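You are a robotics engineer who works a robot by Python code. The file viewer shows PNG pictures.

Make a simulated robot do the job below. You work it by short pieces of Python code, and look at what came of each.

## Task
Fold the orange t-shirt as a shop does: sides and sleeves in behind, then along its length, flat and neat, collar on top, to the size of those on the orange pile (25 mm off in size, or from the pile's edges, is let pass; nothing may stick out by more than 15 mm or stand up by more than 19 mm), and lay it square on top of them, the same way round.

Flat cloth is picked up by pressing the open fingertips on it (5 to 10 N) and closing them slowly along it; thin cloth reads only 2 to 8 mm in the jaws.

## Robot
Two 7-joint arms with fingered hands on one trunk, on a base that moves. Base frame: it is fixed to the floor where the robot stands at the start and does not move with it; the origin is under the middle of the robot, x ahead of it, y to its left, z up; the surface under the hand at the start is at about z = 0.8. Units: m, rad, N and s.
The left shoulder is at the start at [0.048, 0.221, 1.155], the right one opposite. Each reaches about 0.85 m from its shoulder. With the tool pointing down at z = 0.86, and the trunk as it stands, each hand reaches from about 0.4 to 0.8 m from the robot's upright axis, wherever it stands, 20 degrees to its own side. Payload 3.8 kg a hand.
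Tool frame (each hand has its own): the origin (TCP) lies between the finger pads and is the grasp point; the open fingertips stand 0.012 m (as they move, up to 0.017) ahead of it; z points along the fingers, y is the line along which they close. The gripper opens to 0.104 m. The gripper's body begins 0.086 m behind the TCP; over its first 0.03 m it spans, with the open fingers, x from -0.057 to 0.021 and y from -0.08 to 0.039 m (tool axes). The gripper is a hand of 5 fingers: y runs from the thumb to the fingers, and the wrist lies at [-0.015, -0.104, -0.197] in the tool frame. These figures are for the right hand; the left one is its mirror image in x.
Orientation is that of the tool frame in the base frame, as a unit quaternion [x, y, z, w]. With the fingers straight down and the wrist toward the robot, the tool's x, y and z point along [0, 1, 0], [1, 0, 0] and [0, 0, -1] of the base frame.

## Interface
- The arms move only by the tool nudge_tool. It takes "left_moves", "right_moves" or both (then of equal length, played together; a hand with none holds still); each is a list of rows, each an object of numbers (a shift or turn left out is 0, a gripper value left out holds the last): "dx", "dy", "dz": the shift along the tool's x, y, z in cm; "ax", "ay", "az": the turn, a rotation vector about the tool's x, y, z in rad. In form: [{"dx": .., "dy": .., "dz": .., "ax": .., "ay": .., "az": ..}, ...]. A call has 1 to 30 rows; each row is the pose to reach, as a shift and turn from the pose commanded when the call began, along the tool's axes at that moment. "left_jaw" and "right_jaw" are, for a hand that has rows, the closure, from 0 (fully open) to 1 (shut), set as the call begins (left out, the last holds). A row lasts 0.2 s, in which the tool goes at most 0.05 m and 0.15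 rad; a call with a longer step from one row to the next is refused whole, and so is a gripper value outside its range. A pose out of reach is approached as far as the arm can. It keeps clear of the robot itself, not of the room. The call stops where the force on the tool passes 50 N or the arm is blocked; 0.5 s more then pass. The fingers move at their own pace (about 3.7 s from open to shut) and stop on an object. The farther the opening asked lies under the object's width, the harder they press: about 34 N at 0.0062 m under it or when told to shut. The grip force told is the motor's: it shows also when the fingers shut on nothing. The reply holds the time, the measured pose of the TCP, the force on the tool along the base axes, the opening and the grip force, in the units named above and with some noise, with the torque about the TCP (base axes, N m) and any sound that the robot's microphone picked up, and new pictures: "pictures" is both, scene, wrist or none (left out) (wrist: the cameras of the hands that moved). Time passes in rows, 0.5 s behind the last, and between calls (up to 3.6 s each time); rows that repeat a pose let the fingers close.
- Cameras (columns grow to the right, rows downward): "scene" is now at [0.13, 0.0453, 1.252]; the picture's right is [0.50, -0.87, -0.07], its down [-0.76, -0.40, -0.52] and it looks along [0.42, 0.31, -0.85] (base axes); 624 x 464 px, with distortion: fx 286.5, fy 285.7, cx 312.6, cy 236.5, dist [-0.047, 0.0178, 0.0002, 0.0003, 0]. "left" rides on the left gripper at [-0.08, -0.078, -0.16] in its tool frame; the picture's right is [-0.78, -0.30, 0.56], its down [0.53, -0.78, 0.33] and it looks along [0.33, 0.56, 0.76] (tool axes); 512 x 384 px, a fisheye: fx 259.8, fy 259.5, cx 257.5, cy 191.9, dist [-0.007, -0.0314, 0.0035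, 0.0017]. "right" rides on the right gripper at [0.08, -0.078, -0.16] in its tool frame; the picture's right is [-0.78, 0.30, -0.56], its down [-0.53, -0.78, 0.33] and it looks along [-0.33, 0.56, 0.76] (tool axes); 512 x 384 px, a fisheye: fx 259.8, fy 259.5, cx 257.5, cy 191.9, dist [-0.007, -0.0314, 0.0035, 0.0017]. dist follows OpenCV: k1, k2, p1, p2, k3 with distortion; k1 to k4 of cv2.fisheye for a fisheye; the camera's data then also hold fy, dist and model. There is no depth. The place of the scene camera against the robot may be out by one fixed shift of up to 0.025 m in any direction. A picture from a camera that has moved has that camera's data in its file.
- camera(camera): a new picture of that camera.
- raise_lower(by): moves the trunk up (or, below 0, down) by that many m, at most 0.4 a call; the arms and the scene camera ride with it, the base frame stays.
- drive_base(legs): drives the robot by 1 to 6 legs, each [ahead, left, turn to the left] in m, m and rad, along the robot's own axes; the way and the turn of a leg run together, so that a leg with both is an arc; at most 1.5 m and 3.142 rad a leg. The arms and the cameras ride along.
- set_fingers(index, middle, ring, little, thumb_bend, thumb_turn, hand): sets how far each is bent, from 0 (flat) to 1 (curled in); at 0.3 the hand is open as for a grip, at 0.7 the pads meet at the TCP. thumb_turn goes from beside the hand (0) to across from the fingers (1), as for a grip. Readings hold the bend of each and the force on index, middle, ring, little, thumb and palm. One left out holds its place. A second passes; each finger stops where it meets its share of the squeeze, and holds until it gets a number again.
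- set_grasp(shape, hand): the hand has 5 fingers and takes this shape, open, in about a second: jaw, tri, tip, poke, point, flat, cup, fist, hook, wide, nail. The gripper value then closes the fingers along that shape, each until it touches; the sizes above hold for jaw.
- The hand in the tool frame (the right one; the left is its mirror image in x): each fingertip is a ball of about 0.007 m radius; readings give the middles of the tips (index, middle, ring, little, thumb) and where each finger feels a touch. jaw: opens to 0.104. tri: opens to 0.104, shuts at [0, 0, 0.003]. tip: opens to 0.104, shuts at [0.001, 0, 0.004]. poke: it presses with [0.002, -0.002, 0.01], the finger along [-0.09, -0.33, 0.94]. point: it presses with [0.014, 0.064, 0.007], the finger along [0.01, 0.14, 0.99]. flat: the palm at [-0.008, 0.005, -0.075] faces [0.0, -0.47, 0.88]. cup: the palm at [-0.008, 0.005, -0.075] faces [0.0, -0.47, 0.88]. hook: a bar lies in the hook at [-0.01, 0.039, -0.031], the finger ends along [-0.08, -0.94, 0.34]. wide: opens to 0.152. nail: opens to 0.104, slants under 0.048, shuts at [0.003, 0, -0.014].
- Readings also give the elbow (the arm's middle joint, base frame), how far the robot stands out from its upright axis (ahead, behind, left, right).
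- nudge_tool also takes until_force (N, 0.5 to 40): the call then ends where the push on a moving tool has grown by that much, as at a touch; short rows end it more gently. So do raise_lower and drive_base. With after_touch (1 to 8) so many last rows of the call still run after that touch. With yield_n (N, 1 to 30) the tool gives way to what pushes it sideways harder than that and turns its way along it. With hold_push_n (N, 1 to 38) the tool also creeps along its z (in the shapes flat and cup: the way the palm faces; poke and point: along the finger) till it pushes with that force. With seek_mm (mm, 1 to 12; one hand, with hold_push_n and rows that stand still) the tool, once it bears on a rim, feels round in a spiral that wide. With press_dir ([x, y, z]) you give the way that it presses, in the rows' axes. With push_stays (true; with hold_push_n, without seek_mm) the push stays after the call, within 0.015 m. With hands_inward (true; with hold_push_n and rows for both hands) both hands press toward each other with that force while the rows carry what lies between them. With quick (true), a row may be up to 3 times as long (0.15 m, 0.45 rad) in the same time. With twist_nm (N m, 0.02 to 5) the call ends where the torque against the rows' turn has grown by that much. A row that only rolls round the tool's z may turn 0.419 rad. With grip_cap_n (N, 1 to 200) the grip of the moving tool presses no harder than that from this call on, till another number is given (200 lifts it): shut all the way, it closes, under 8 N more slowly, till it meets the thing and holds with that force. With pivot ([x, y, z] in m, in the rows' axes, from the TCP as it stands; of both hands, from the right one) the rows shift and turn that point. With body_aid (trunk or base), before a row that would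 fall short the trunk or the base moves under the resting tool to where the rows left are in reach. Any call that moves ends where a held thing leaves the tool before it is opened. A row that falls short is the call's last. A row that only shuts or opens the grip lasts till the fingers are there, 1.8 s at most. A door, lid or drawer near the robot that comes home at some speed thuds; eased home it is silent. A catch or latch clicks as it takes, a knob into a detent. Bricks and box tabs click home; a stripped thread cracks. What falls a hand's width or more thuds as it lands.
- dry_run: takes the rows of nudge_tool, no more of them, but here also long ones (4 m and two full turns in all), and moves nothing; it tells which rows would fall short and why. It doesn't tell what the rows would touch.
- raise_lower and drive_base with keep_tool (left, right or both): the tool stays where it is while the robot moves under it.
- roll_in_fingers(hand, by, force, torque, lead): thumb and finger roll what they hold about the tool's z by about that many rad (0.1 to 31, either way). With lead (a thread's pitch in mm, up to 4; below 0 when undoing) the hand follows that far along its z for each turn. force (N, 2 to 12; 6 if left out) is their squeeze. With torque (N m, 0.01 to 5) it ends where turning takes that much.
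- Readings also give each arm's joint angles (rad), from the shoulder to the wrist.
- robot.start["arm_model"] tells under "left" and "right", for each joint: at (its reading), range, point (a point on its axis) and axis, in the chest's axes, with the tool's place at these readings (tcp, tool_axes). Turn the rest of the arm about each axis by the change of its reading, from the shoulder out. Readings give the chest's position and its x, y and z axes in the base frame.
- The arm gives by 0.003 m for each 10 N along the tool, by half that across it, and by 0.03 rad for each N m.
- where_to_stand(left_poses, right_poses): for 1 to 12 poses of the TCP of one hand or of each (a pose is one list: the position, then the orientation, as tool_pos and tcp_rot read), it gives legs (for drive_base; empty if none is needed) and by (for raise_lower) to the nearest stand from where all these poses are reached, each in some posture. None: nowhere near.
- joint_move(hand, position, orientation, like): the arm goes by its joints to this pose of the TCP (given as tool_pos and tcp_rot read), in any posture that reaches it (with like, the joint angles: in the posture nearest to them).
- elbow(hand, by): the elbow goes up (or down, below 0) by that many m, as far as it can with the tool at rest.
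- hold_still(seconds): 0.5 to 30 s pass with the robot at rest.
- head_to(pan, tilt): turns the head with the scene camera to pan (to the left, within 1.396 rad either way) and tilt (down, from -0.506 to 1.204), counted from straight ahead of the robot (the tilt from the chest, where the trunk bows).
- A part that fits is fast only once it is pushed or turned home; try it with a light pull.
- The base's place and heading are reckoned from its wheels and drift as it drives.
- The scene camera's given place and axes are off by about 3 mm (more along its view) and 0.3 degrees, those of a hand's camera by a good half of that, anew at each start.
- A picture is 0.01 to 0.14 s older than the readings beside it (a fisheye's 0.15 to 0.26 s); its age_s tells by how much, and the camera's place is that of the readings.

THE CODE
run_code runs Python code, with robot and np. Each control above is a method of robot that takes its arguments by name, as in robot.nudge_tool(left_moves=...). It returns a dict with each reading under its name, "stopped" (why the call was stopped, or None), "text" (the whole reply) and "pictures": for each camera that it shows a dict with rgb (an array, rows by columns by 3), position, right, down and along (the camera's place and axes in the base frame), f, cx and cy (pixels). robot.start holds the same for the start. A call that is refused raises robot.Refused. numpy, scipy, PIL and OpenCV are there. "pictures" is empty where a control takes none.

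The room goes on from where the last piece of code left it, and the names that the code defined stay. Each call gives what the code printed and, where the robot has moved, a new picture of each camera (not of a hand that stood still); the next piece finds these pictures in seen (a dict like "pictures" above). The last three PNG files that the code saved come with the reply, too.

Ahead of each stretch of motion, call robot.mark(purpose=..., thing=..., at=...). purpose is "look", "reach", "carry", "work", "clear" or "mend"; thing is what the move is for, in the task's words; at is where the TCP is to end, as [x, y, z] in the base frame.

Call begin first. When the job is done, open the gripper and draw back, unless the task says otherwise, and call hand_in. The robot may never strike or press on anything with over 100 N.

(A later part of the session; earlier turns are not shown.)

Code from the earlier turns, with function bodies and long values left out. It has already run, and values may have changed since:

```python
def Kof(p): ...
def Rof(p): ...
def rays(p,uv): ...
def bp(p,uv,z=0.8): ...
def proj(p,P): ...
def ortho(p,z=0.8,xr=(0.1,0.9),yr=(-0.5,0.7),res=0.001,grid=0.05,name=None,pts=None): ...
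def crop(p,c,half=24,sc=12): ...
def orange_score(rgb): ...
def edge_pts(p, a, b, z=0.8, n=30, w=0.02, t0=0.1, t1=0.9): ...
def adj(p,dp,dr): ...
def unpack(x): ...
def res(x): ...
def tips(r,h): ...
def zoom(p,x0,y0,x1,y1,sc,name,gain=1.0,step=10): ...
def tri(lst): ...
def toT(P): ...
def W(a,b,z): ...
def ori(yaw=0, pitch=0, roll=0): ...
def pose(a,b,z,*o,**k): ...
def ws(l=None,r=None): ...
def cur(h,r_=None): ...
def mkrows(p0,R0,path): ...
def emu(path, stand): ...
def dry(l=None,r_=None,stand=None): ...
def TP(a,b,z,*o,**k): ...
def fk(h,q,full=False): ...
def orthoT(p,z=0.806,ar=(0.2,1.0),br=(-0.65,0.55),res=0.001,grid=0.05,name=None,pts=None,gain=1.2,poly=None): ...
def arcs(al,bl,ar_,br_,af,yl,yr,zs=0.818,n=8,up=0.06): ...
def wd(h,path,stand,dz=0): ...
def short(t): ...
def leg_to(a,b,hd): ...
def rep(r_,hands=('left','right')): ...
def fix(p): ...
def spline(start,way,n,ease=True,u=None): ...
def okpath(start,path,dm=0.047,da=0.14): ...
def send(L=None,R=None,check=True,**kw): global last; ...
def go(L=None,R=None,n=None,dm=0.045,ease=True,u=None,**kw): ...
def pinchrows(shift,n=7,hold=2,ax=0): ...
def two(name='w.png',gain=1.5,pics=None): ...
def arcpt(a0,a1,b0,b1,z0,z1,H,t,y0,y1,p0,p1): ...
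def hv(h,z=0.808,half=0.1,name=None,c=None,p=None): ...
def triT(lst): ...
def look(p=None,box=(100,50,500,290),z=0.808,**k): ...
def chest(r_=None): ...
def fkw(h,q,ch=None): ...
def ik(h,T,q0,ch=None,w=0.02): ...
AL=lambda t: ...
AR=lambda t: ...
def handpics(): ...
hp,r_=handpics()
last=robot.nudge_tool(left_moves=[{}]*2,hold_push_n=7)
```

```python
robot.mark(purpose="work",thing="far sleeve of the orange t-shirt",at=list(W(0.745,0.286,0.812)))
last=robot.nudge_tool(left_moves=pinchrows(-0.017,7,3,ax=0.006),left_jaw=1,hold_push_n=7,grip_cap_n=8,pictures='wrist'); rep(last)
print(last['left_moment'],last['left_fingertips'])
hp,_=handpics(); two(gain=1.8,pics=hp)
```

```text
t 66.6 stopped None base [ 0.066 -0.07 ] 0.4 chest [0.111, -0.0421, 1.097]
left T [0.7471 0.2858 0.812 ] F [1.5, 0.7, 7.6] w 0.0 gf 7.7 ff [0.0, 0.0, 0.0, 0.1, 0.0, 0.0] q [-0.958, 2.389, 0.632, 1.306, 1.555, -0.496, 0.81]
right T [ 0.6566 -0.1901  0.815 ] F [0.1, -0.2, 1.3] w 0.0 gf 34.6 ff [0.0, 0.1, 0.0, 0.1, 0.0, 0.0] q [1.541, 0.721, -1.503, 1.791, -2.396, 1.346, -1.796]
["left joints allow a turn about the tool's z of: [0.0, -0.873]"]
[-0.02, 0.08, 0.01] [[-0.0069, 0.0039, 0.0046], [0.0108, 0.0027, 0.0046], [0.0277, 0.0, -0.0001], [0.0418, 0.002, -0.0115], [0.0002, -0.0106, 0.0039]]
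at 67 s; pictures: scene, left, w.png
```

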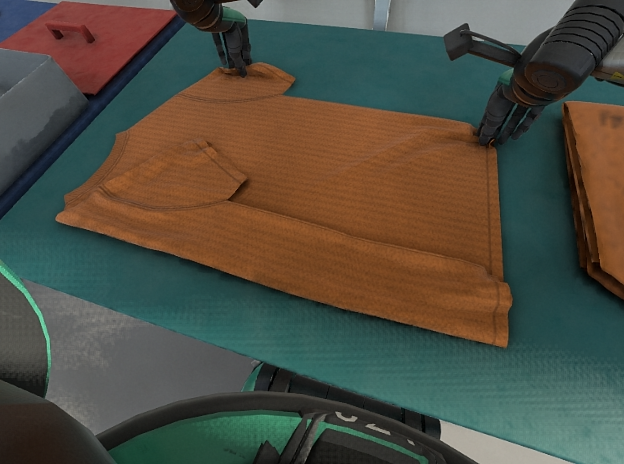

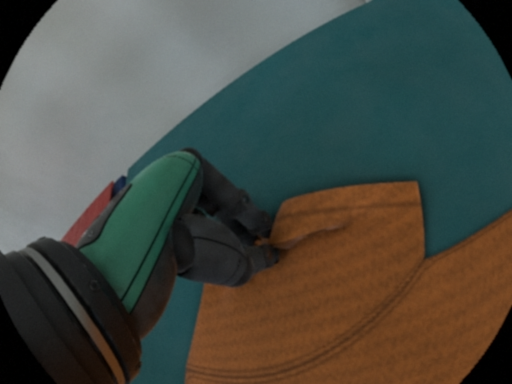

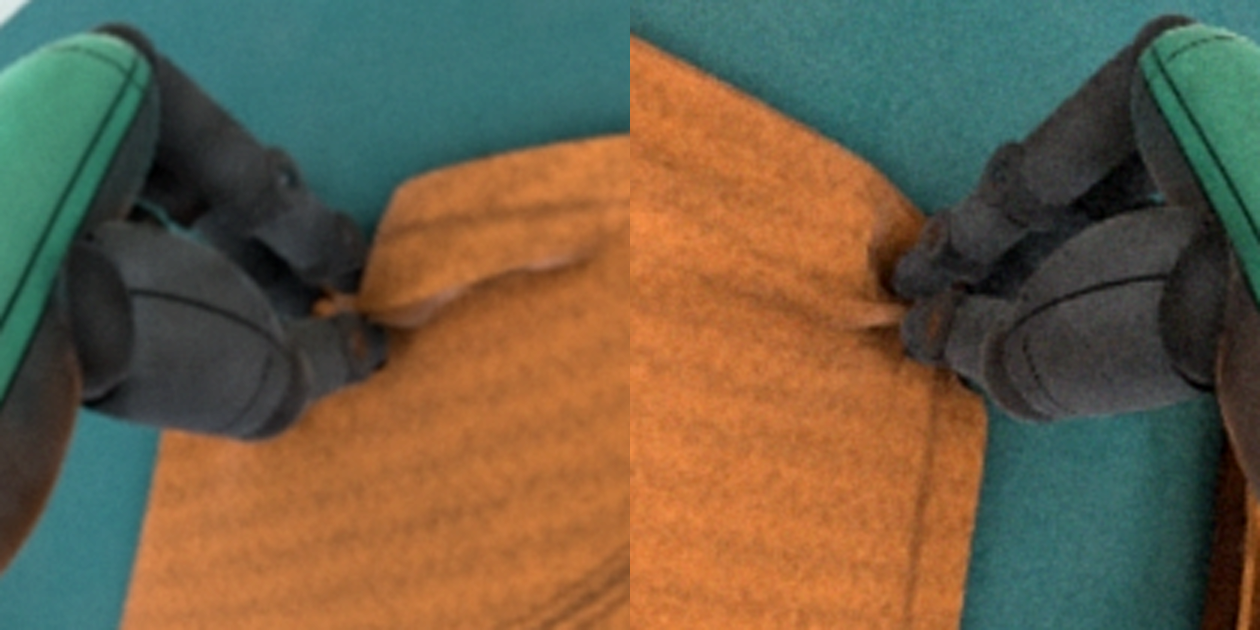

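```python
robot.mark(purpose="work",thing="far side and sleeve of the orange t-shirt",at=list(W(0.455,0.287,0.835)))
AL=lambda t:arcpt(0.747,0.455,0.2858,0.287,0.812,0.834,0.135,t,8,-8,0.4,8)
AR=lambda t:arcpt(0.6566,0.543,-0.190,-0.192,0.815,0.828,0.049,t,-10,8,0,10)
ts=[0.025,0.06,0.1,0.14,0.18,0.21]
send([AL(t) for t in ts],[AR(t) for t in ts],pictures='both')
two(gain=1.8)
```

```text
t 68.3 stopped None base [ 0.066 -0.07 ] 0.4 chest [0.1116, -0.0412, 1.0967]
left T [0.7157 0.2868 0.8924] F [0.1, 0.1, -0.3] w 0.0 gf 7.9 ff [0.0, 0.0, 0.0, 0.0, 0.0, 0.0] q [-0.705, 2.255, 0.62, 1.508, 1.567, -0.66, 0.728]
right T [ 0.6458 -0.1899  0.8455] F [0.5, 0.3, -0.3] w 0.0 gf 34.1 ff [0.0, 0.0, 0.1, 0.0, 0.0, 0.0] q [1.581, 0.766, -1.477, 1.878, -2.363, 1.377, -1.826]
["left joints allow a turn about the tool's z of: [1.396, -1.396]", "right joints allow a turn about the tool's z of: [5.061, -0.873]"]
at 68 s; pictures: scene, right, left, w.png
```

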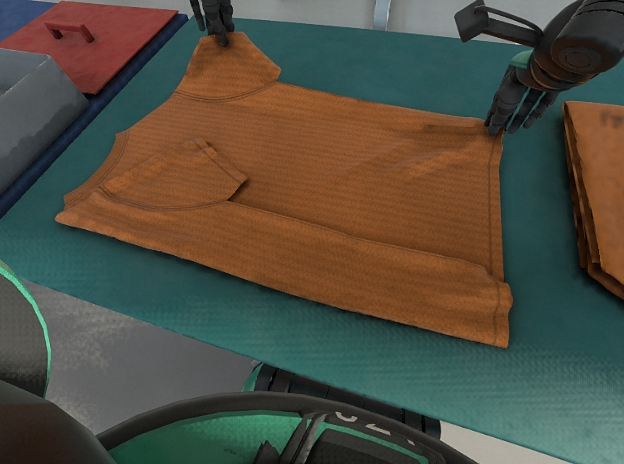

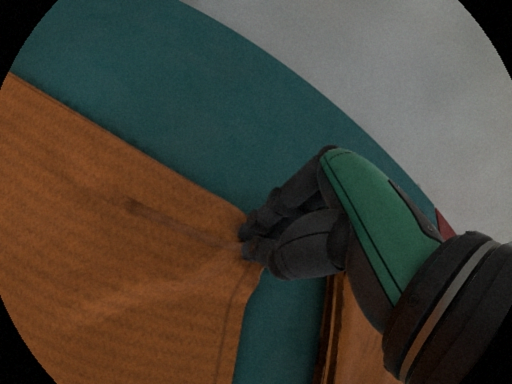

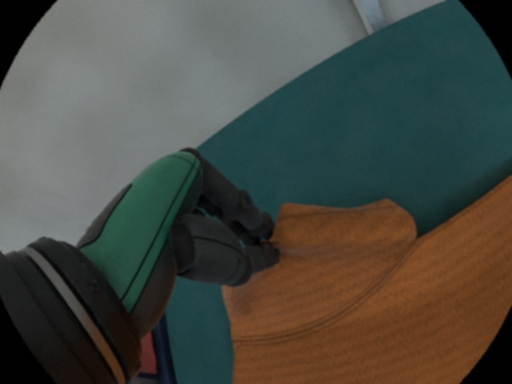

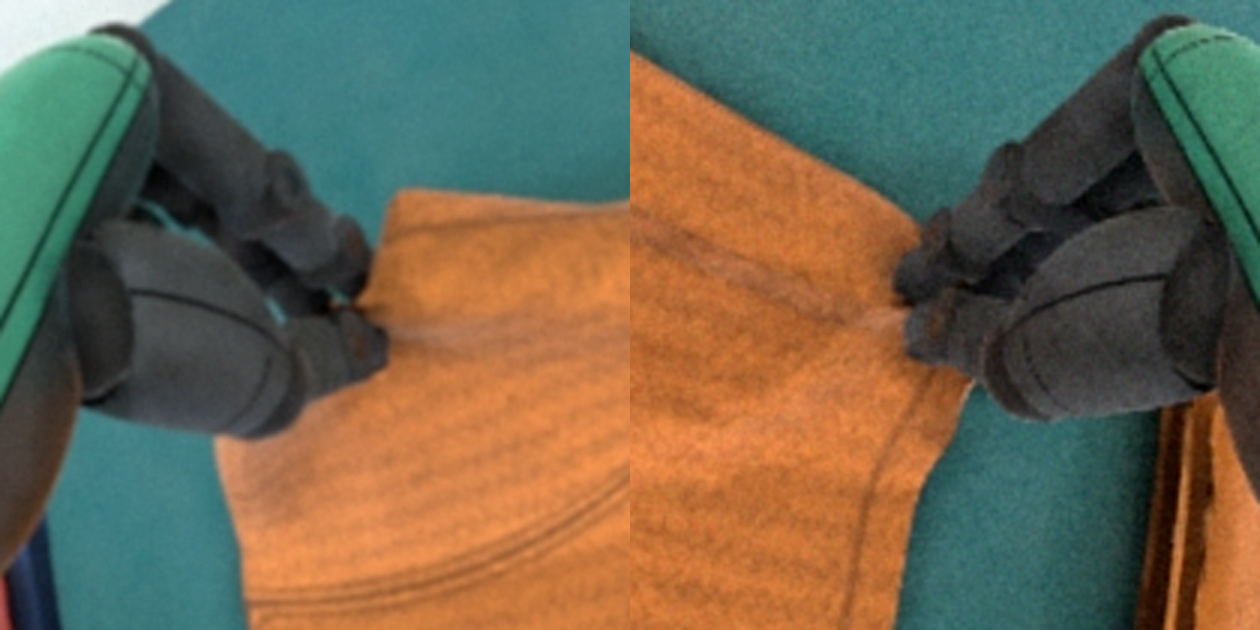

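```python
ts=[0.24,0.28,0.33,0.38,0.43,0.48,0.53,0.58,0.63,0.68,0.73,0.78,0.82,0.85,0.87]
send([AL(t) for t in ts],[AR(t) for t in ts],left_jaw=1,grip_cap_n=18,pictures='both')
two(gain=1.8)
p=look(box=(30,30,560,370),ar=(0.2,0.85))
```

```text
t 72.4 stopped None base [ 0.066 -0.07 ] 0.4 chest [0.1115, -0.0414, 1.097]
left T [0.4669 0.2873 0.8859] F [0.2, 0.1, -0.8] w 0.0 gf 18.3 ff [0.0, 0.1, 0.0, 0.0, 0.0, 0.1] q [-0.361, 0.822, 0.777, 2.454, 1.068, -1.293, 0.155]
right T [ 0.5475 -0.1919  0.8469] F [0.6, 0.3, 0.1] w 0.0 gf 18.2 ff [0.0, 0.0, 0.0, 0.0, 0.1, 0.1] q [1.503, 1.072, -1.518, 2.356, -2.574, 1.248, -1.826]
["left joints allow a turn about the tool's z of: [3.491, -0.175]", "right joints allow a turn about the tool's z of: [5.236, -0.698]"]
at 73 s; pictures: scene, right, left, w.png, z1.png, o2.png
```

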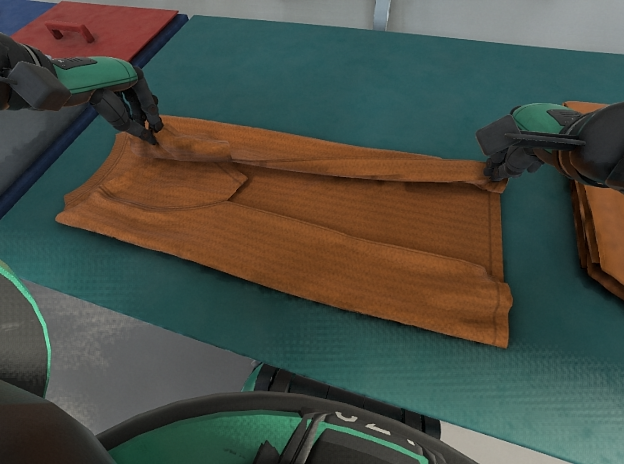

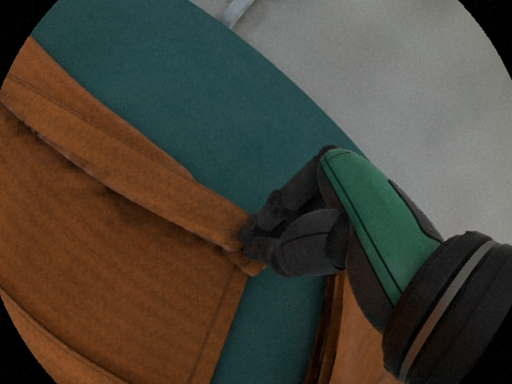

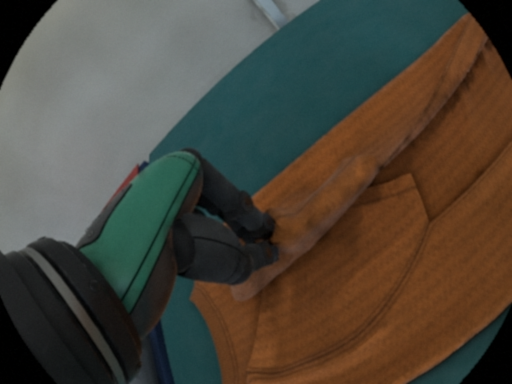

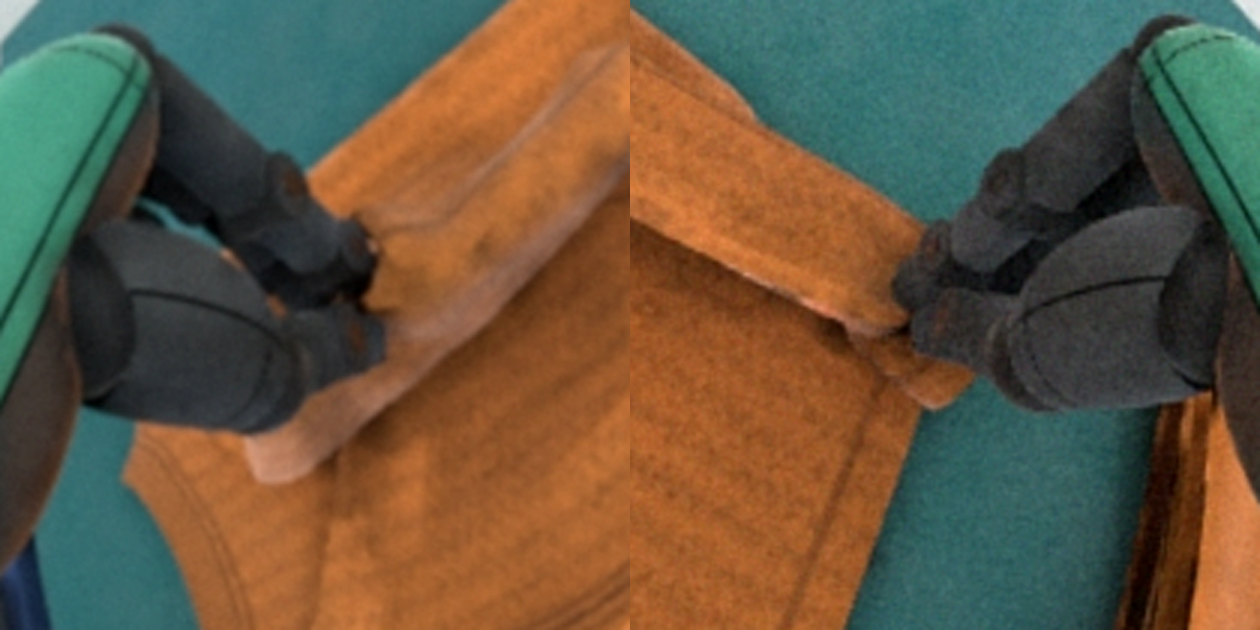

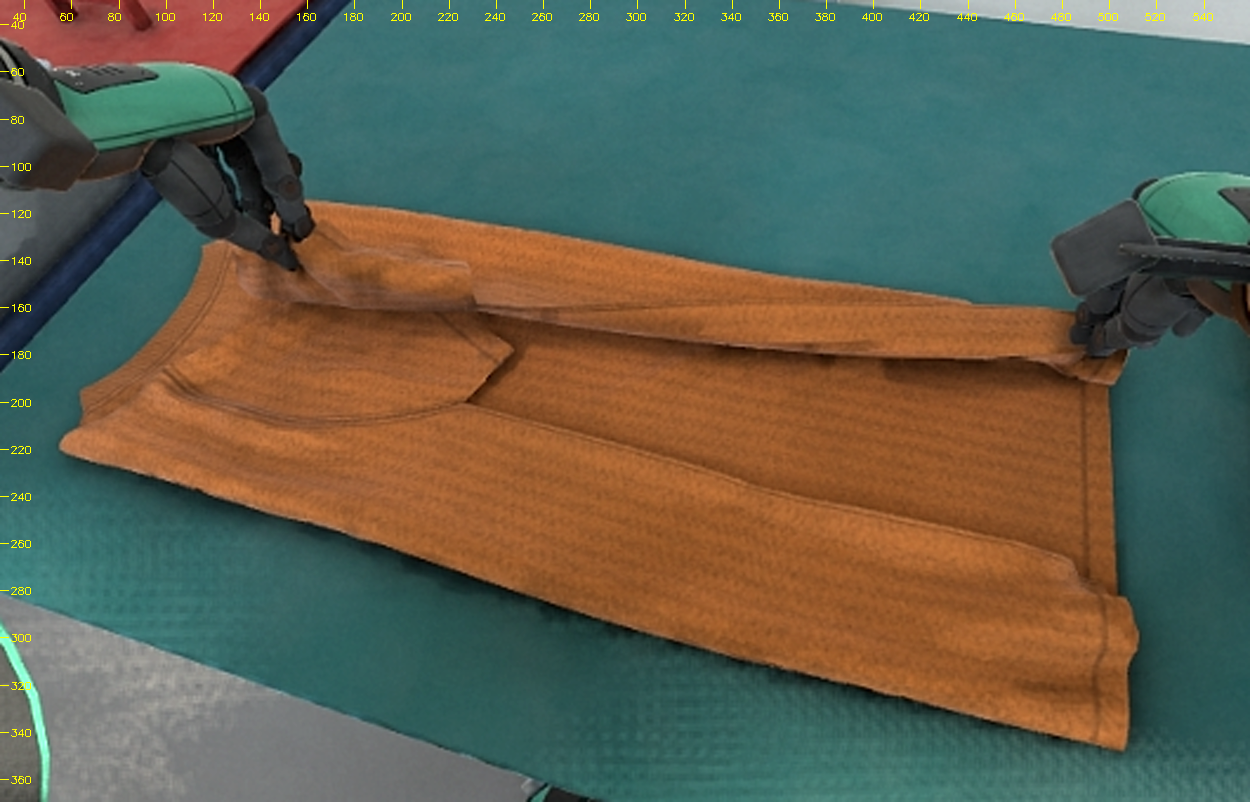

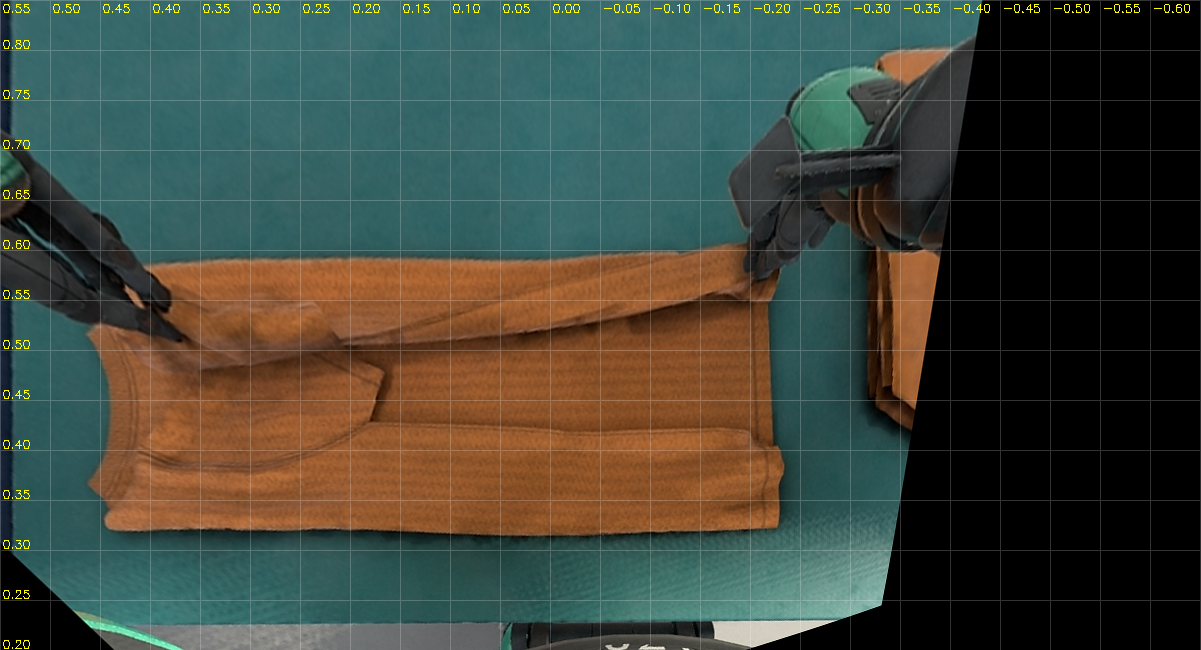

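```python
go([TP(0.466,0.287,0.838,-8,6)],[TP(0.541,-0.193,0.829,8,12)],n=5,pictures='both')
two(gain=1.8)
p=look(box=(30,30,560,370),ar=(0.2,0.85),z=0.815)
```

```text
t 74.1 stopped None base [ 0.066 -0.07 ] 0.4 chest [0.1114, -0.0414, 1.097]
left T [0.466  0.2873 0.8376] F [0.0, 0.3, -0.2] w 0.0 gf 18.1 ff [0.0, 0.1, 0.1, 0.1, 0.1, 0.0] q [-0.417, 0.768, 0.677, 2.416, 0.983, -1.189, 0.089]
right T [ 0.5411 -0.193   0.829 ] F [0.5, 0.3, 0.5] w 0.0 gf 18.3 ff [0.0, 0.0, 0.0, 0.1, 0.0, 0.1] q [1.443, 1.094, -1.559, 2.386, -2.724, 1.215, -1.772]
["left joints allow a turn about the tool's z of: [3.491, -0.349]", "right joints allow a turn about the tool's z of: [5.236, -0.873]"]
at 74 s; pictures: scene, right, left, w.png, z1.png, o2.png
```

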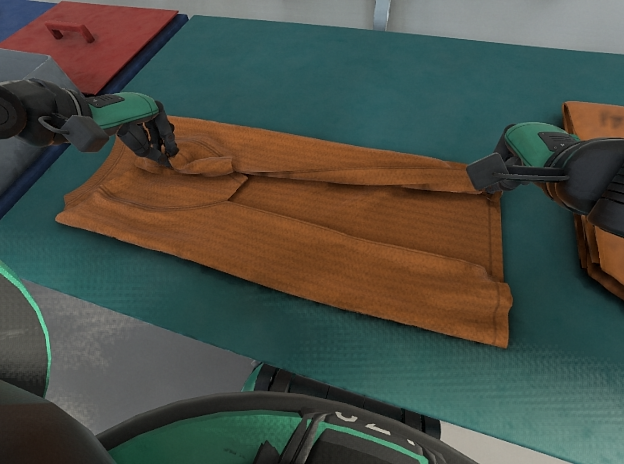

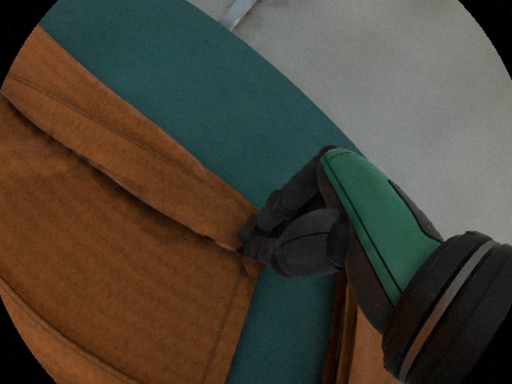

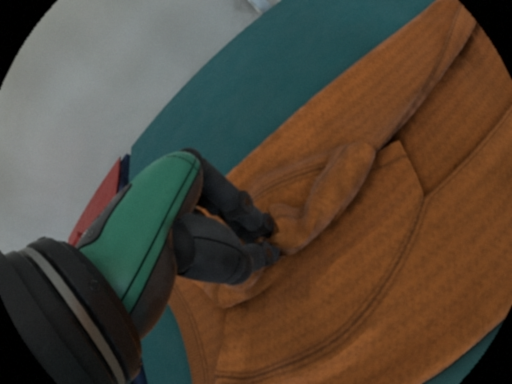

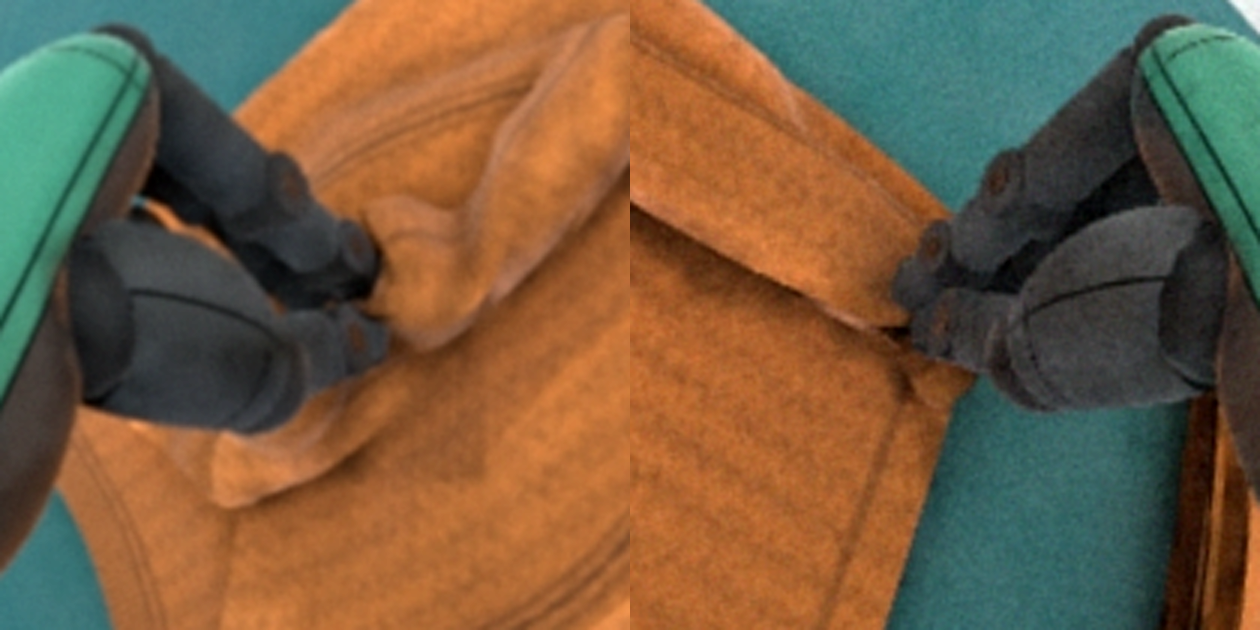

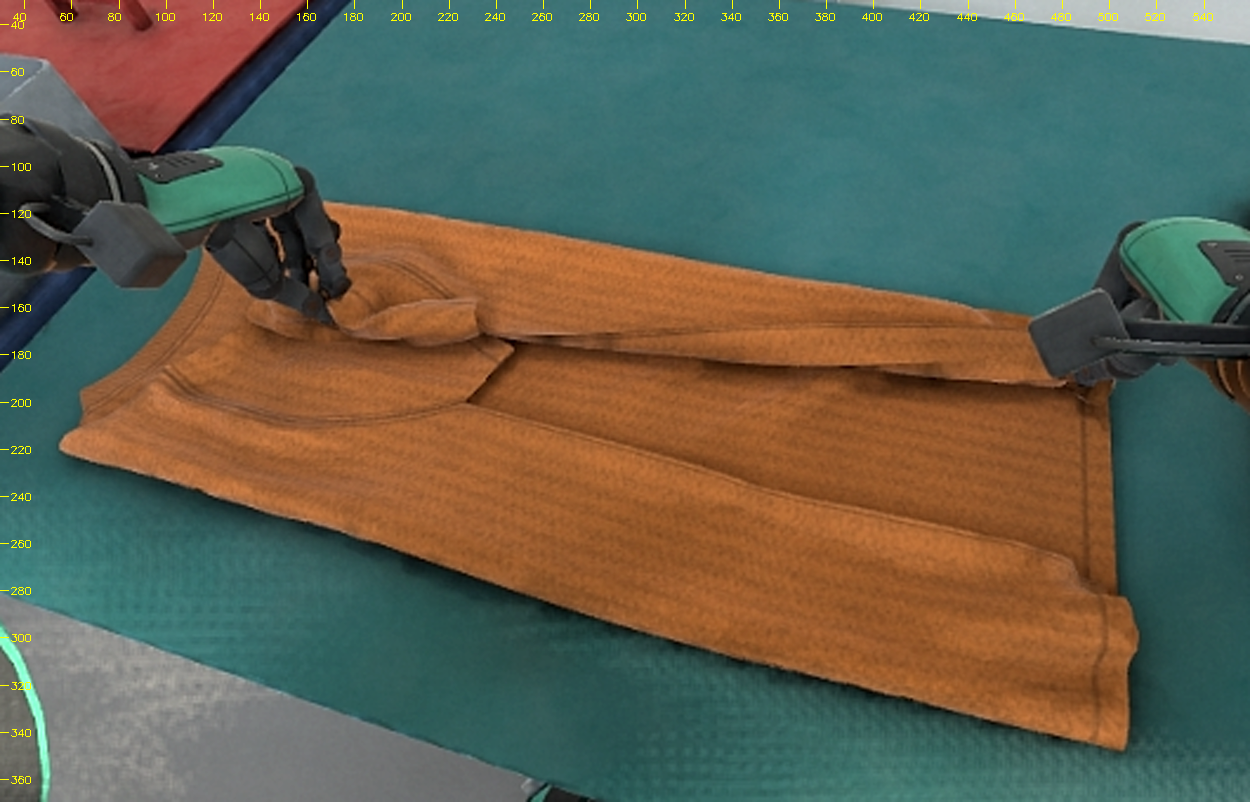

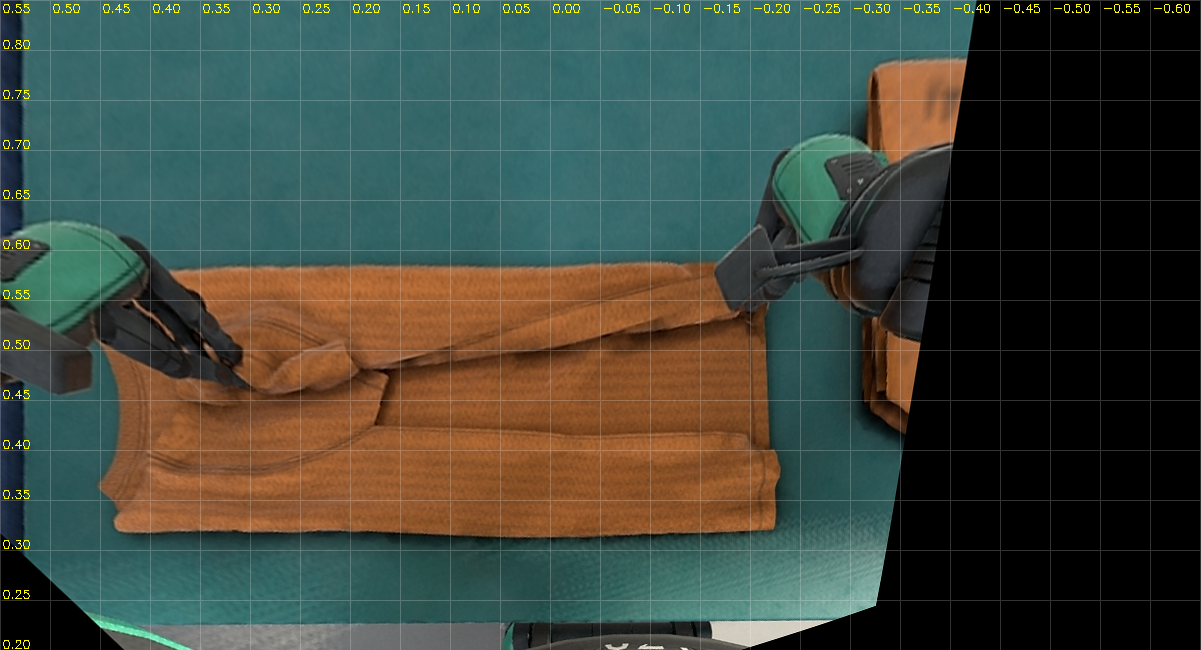

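```python
robot.mark(purpose="clear",thing="far side and sleeve of the orange t-shirt",at=list(W(0.39,0.30,0.9)))
L=[TP(0.465,0.287,0.835,-8,4),TP(0.462,0.287,0.832,-8,2),TP(0.456,0.287,0.831,-8,0),TP(0.447,0.287,0.831,-8,-2),TP(0.436,0.287,0.831,-8,-5),TP(0.424,0.287,0.832,-8,-8),TP(0.411,0.287,0.833,-8,-11),TP(0.398,0.287,0.834,-8,-14),TP(0.385,0.288,0.835,-8,-17),TP(0.372,0.289,0.838,-9,-20),TP(0.362,0.291,0.848,-10,-23),TP(0.36,0.296,0.868,-11,-25),TP(0.37,0.305,0.895,-12,-25),TP(0.385,0.315,0.92,-12,-25)]
R_=[TP(0.540,-0.193,0.828,8,10),TP(0.537,-0.194,0.826,7,7),TP(0.531,-0.195,0.825,6,4),TP(0.522,-0.196,0.825,5,1),TP(0.511,-0.197,0.825,4,-2),TP(0.499,-0.197,0.826,3,-5),TP(0.487,-0.197,0.827,2,-8),TP(0.475,-0.197,0.828,1,-11),TP(0.464,-0.197,0.830,0,-14),TP(0.455,-0.198,0.835,0,-17),TP(0.45,-0.2,0.848,0,-19),TP(0.45,-0.205,0.868,0,-20),TP(0.46,-0.215,0.895,0,-20),TP(0.475,-0.23,0.92,0,-20)]
send(L,R_,left_jaw=0.73,right_jaw=0.73,pictures='both')
p=look(box=(30,30,560,370),ar=(0.2,0.85),z=0.812)
```

```text
t 77.7 stopped None base [ 0.066 -0.07 ] 0.4 chest [0.1115, -0.0416, 1.0978]
left T [0.3859 0.3144 0.9216] F [0.0, 0.2, 0.1] w 0.0274 gf 0.0 ff [0.0, 0.0, 0.0, 0.0, 0.1, 0.1] q [-0.384, 1.18, 0.941, 2.302, 1.475, -1.812, 0.216]
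right T [ 0.4753 -0.2301  0.9206] F [0.5, 0.0, 0.0] w 0.0294 gf 0.0 ff [0.0, 0.1, 0.0, 0.0, 0.0, 0.1] q [1.703, 1.087, -1.312, 2.279, -1.756, 1.627, -1.974]
["left joints allow a turn about the tool's z of: [3.142, -0.873]", "right joints allow a turn about the tool's z of: [5.411, -0.698]"]
at 78 s; pictures: scene, right, left, z1.png, o2.png
```

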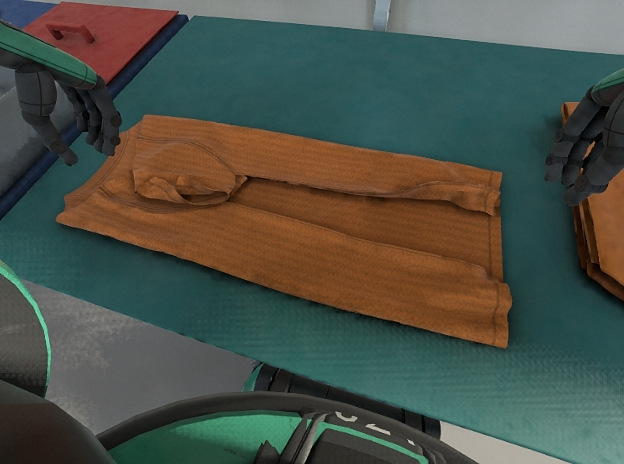

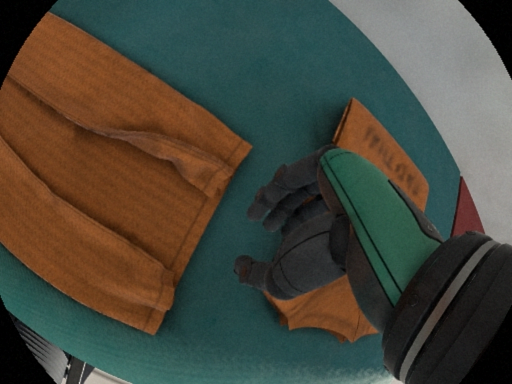

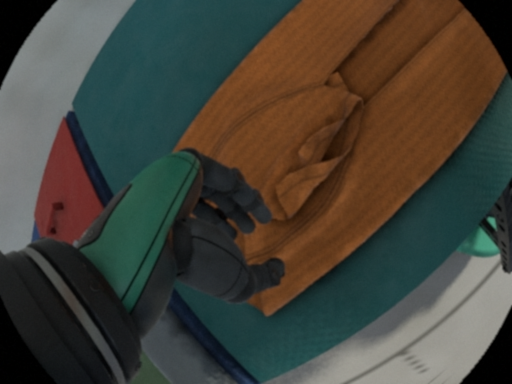

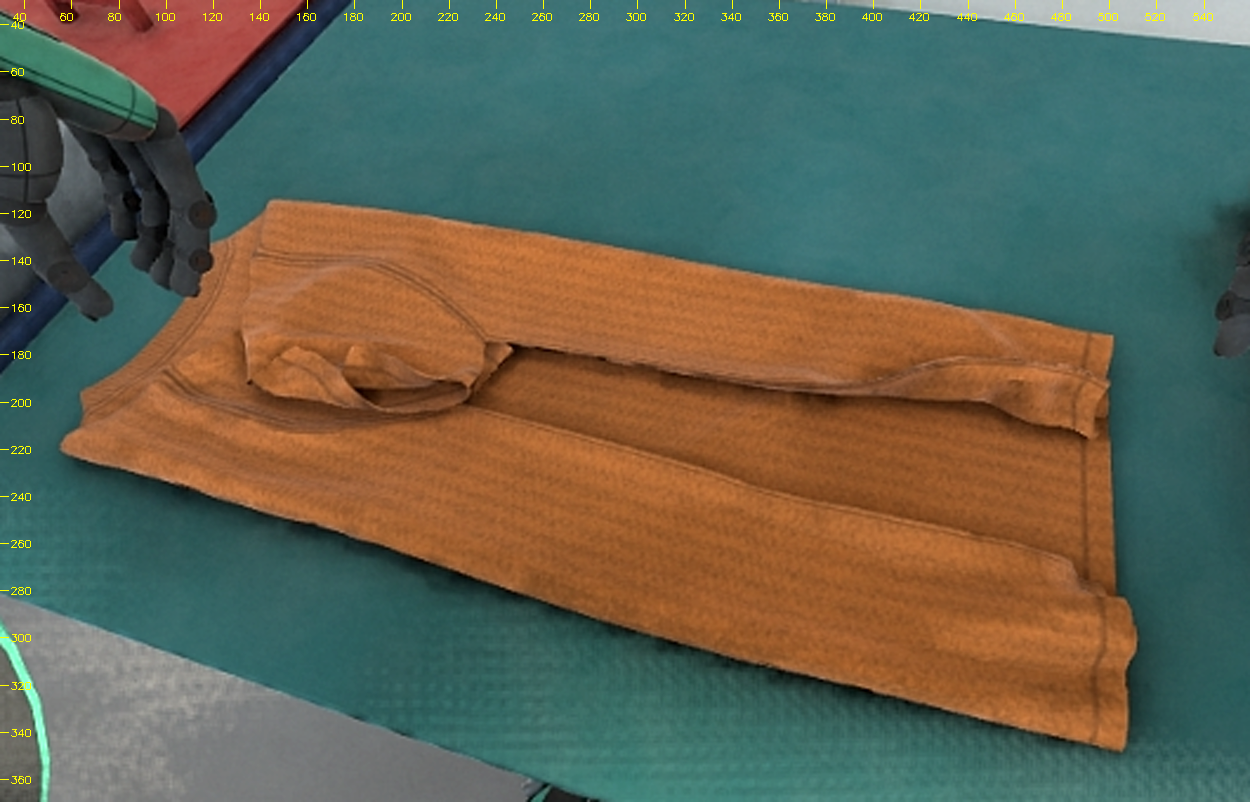

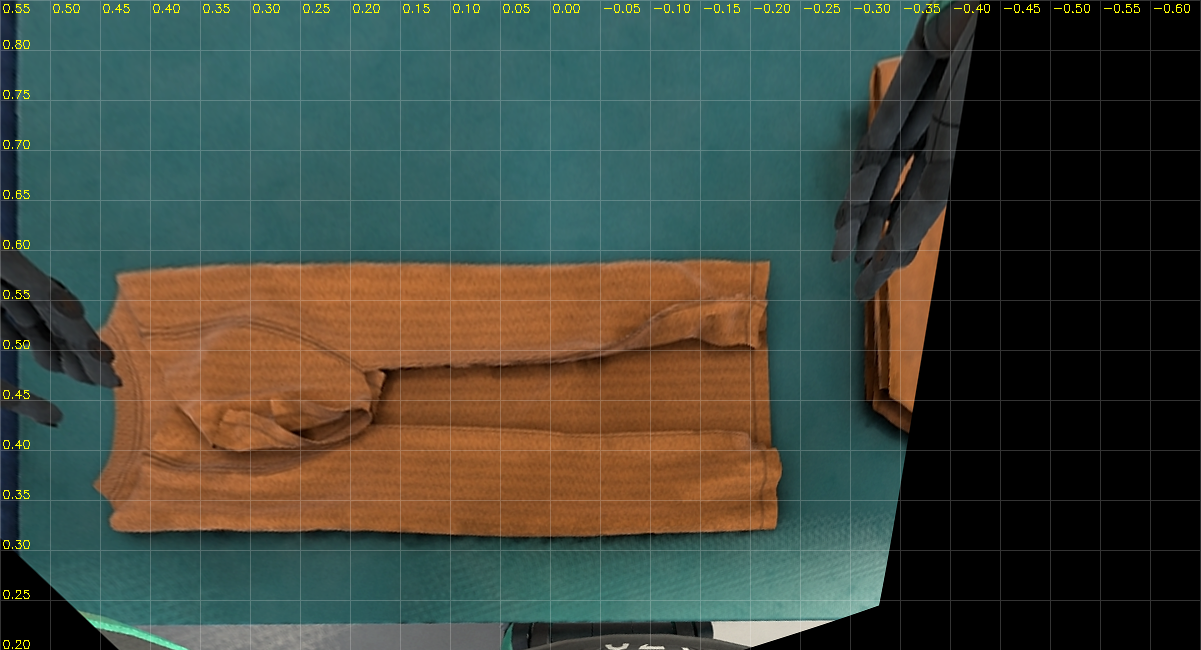

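```python
hp,_=handpics()
zoom(hp['left'],240,50,400,250,5,'z1.png',1.8,20)
zoom(hp['right'],80,90,270,300,5,'z2.png',1.8,20)
zoom(p,110,130,260,220,8,'z3.png',1.5,10)
```

```text
at 78 s; pictures: z1.png, z2.png, z3.png
```

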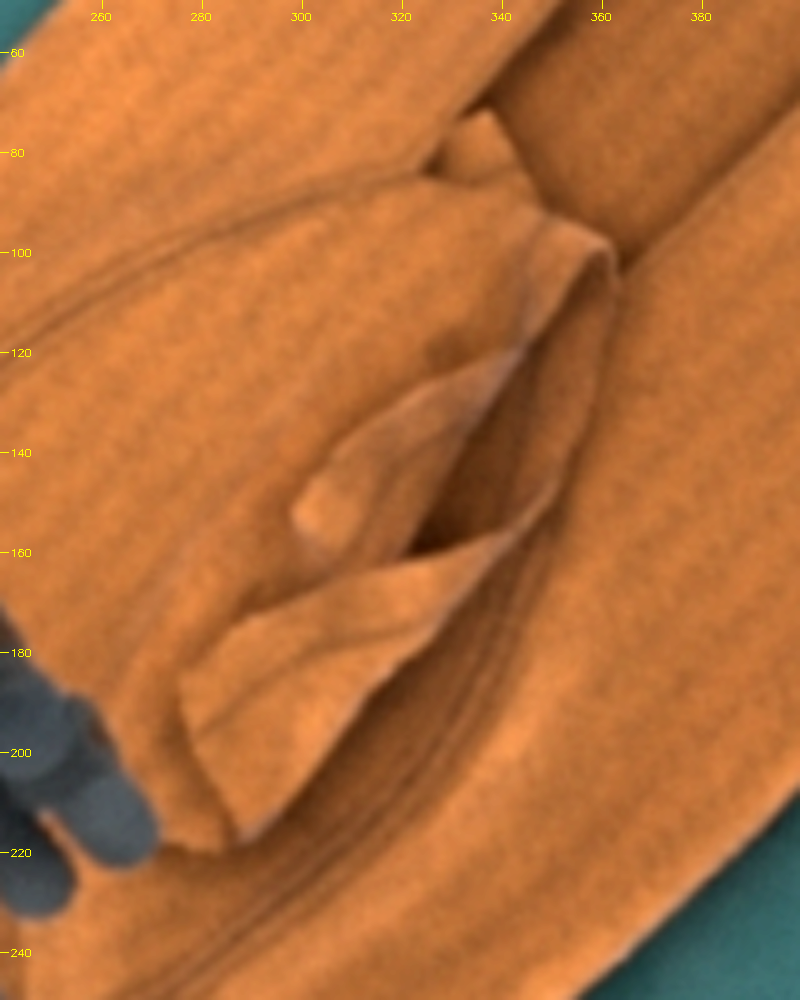

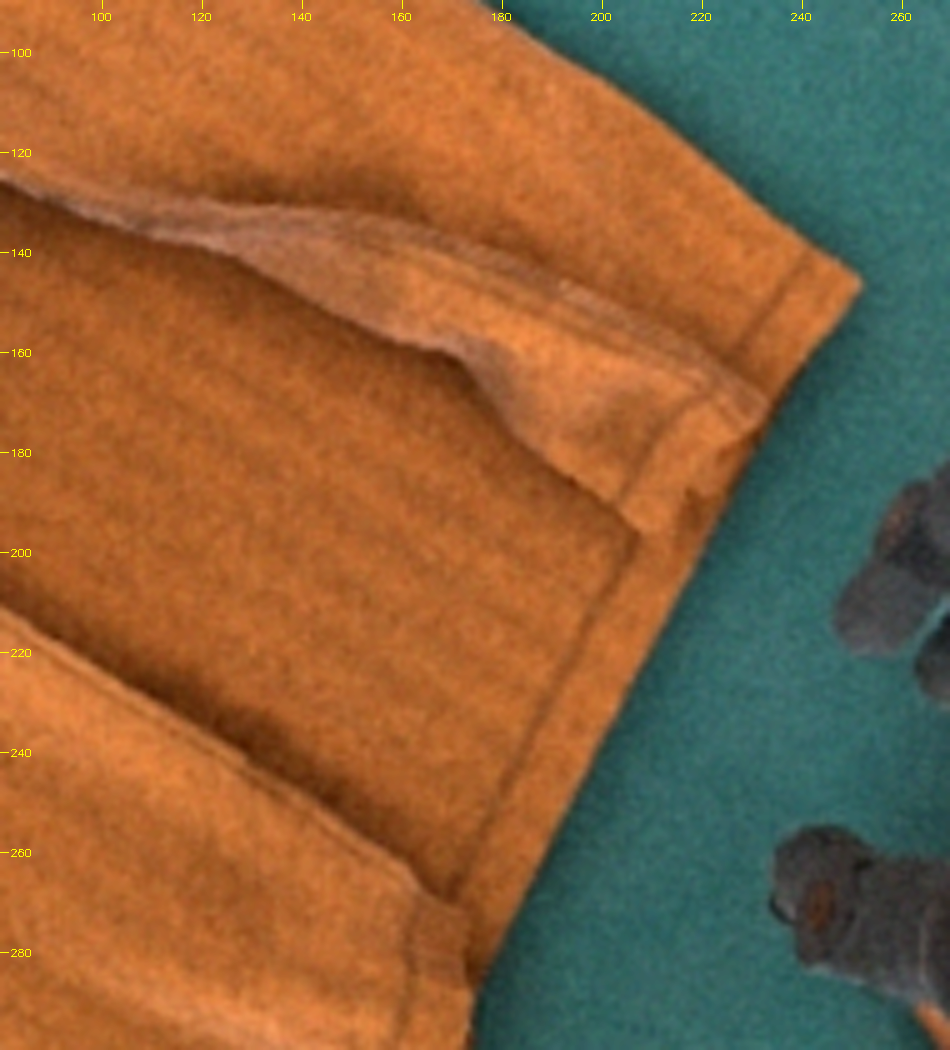

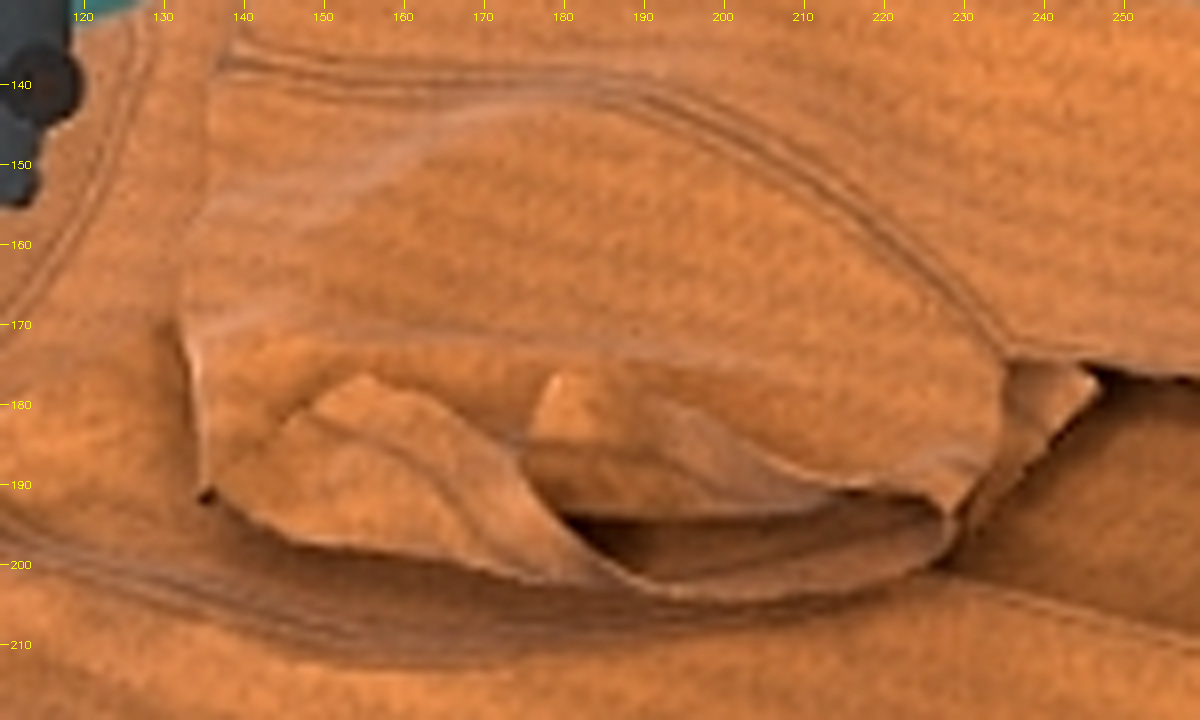

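```python
fp=fix(p)
for n_,a,b in [('tip',(276,186),(155,176)),('cuff corner',(299,152),(179.5,176)),('fold L',(288,218),(135,191)),('loop R',(361,99),(228,194)),('near cuff corner',(337,72),(247,177)),('armpit far',(324,84),(235,174)),('armpit near',(364,104),(228,201)),('cross',(321,161),(180,193.5)),('near fold end',(268,316),(56,219))]:
    print(n_,triT([(hp['left'],a),(fp,b)]))
for n_,a,b in [('corner',(232,173),(500,191)),('far fold end',(252,146),(501.5,172)),('loop',(209,196),(493.5,214.5)),('near fold end',(154,335),(507,347))]:
    print(n_,triT([(hp['right'],a),(fp,b)]))
```

```text
tip (array([0.4286, 0.3011, 0.8322]), [0.0007, 0.0007])
cuff corner (array([0.4353, 0.2568, 0.8367]), [0.001, 0.001])
fold L (array([0.3941, 0.3153, 0.8332]), [0.0004, 0.0004])
loop R (array([0.4267, 0.1694, 0.8316]), [0.0003, 0.0003])
near cuff corner (array([0.4703, 0.16  , 0.8221]), [0.0004, 0.0004])
armpit far (array([0.4714, 0.1815, 0.8222]), [0.0002, 0.0002])
armpit near (array([0.4216, 0.1696, 0.822 ]), [0.0008, 0.0008])
cross (array([0.4129, 0.2483, 0.8249]), [0.0002, 0.0002])
near fold end (array([0.3202, 0.4251, 0.8208]), [0.0003, 0.0003])
corner (array([ 0.5379, -0.2112,  0.8252]), [0.0007, 0.0007])
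far fold end (array([ 0.5823, -0.2167,  0.8182]), [0.0006, 0.0006])
loop (array([ 0.503 , -0.2061,  0.8143]), [0.001, 0.001])
near fold end (array([ 0.3245, -0.229 ,  0.8078]), [0.0006, 0.0006])
at 78 s; pictures: none, as the robot has not moved
```

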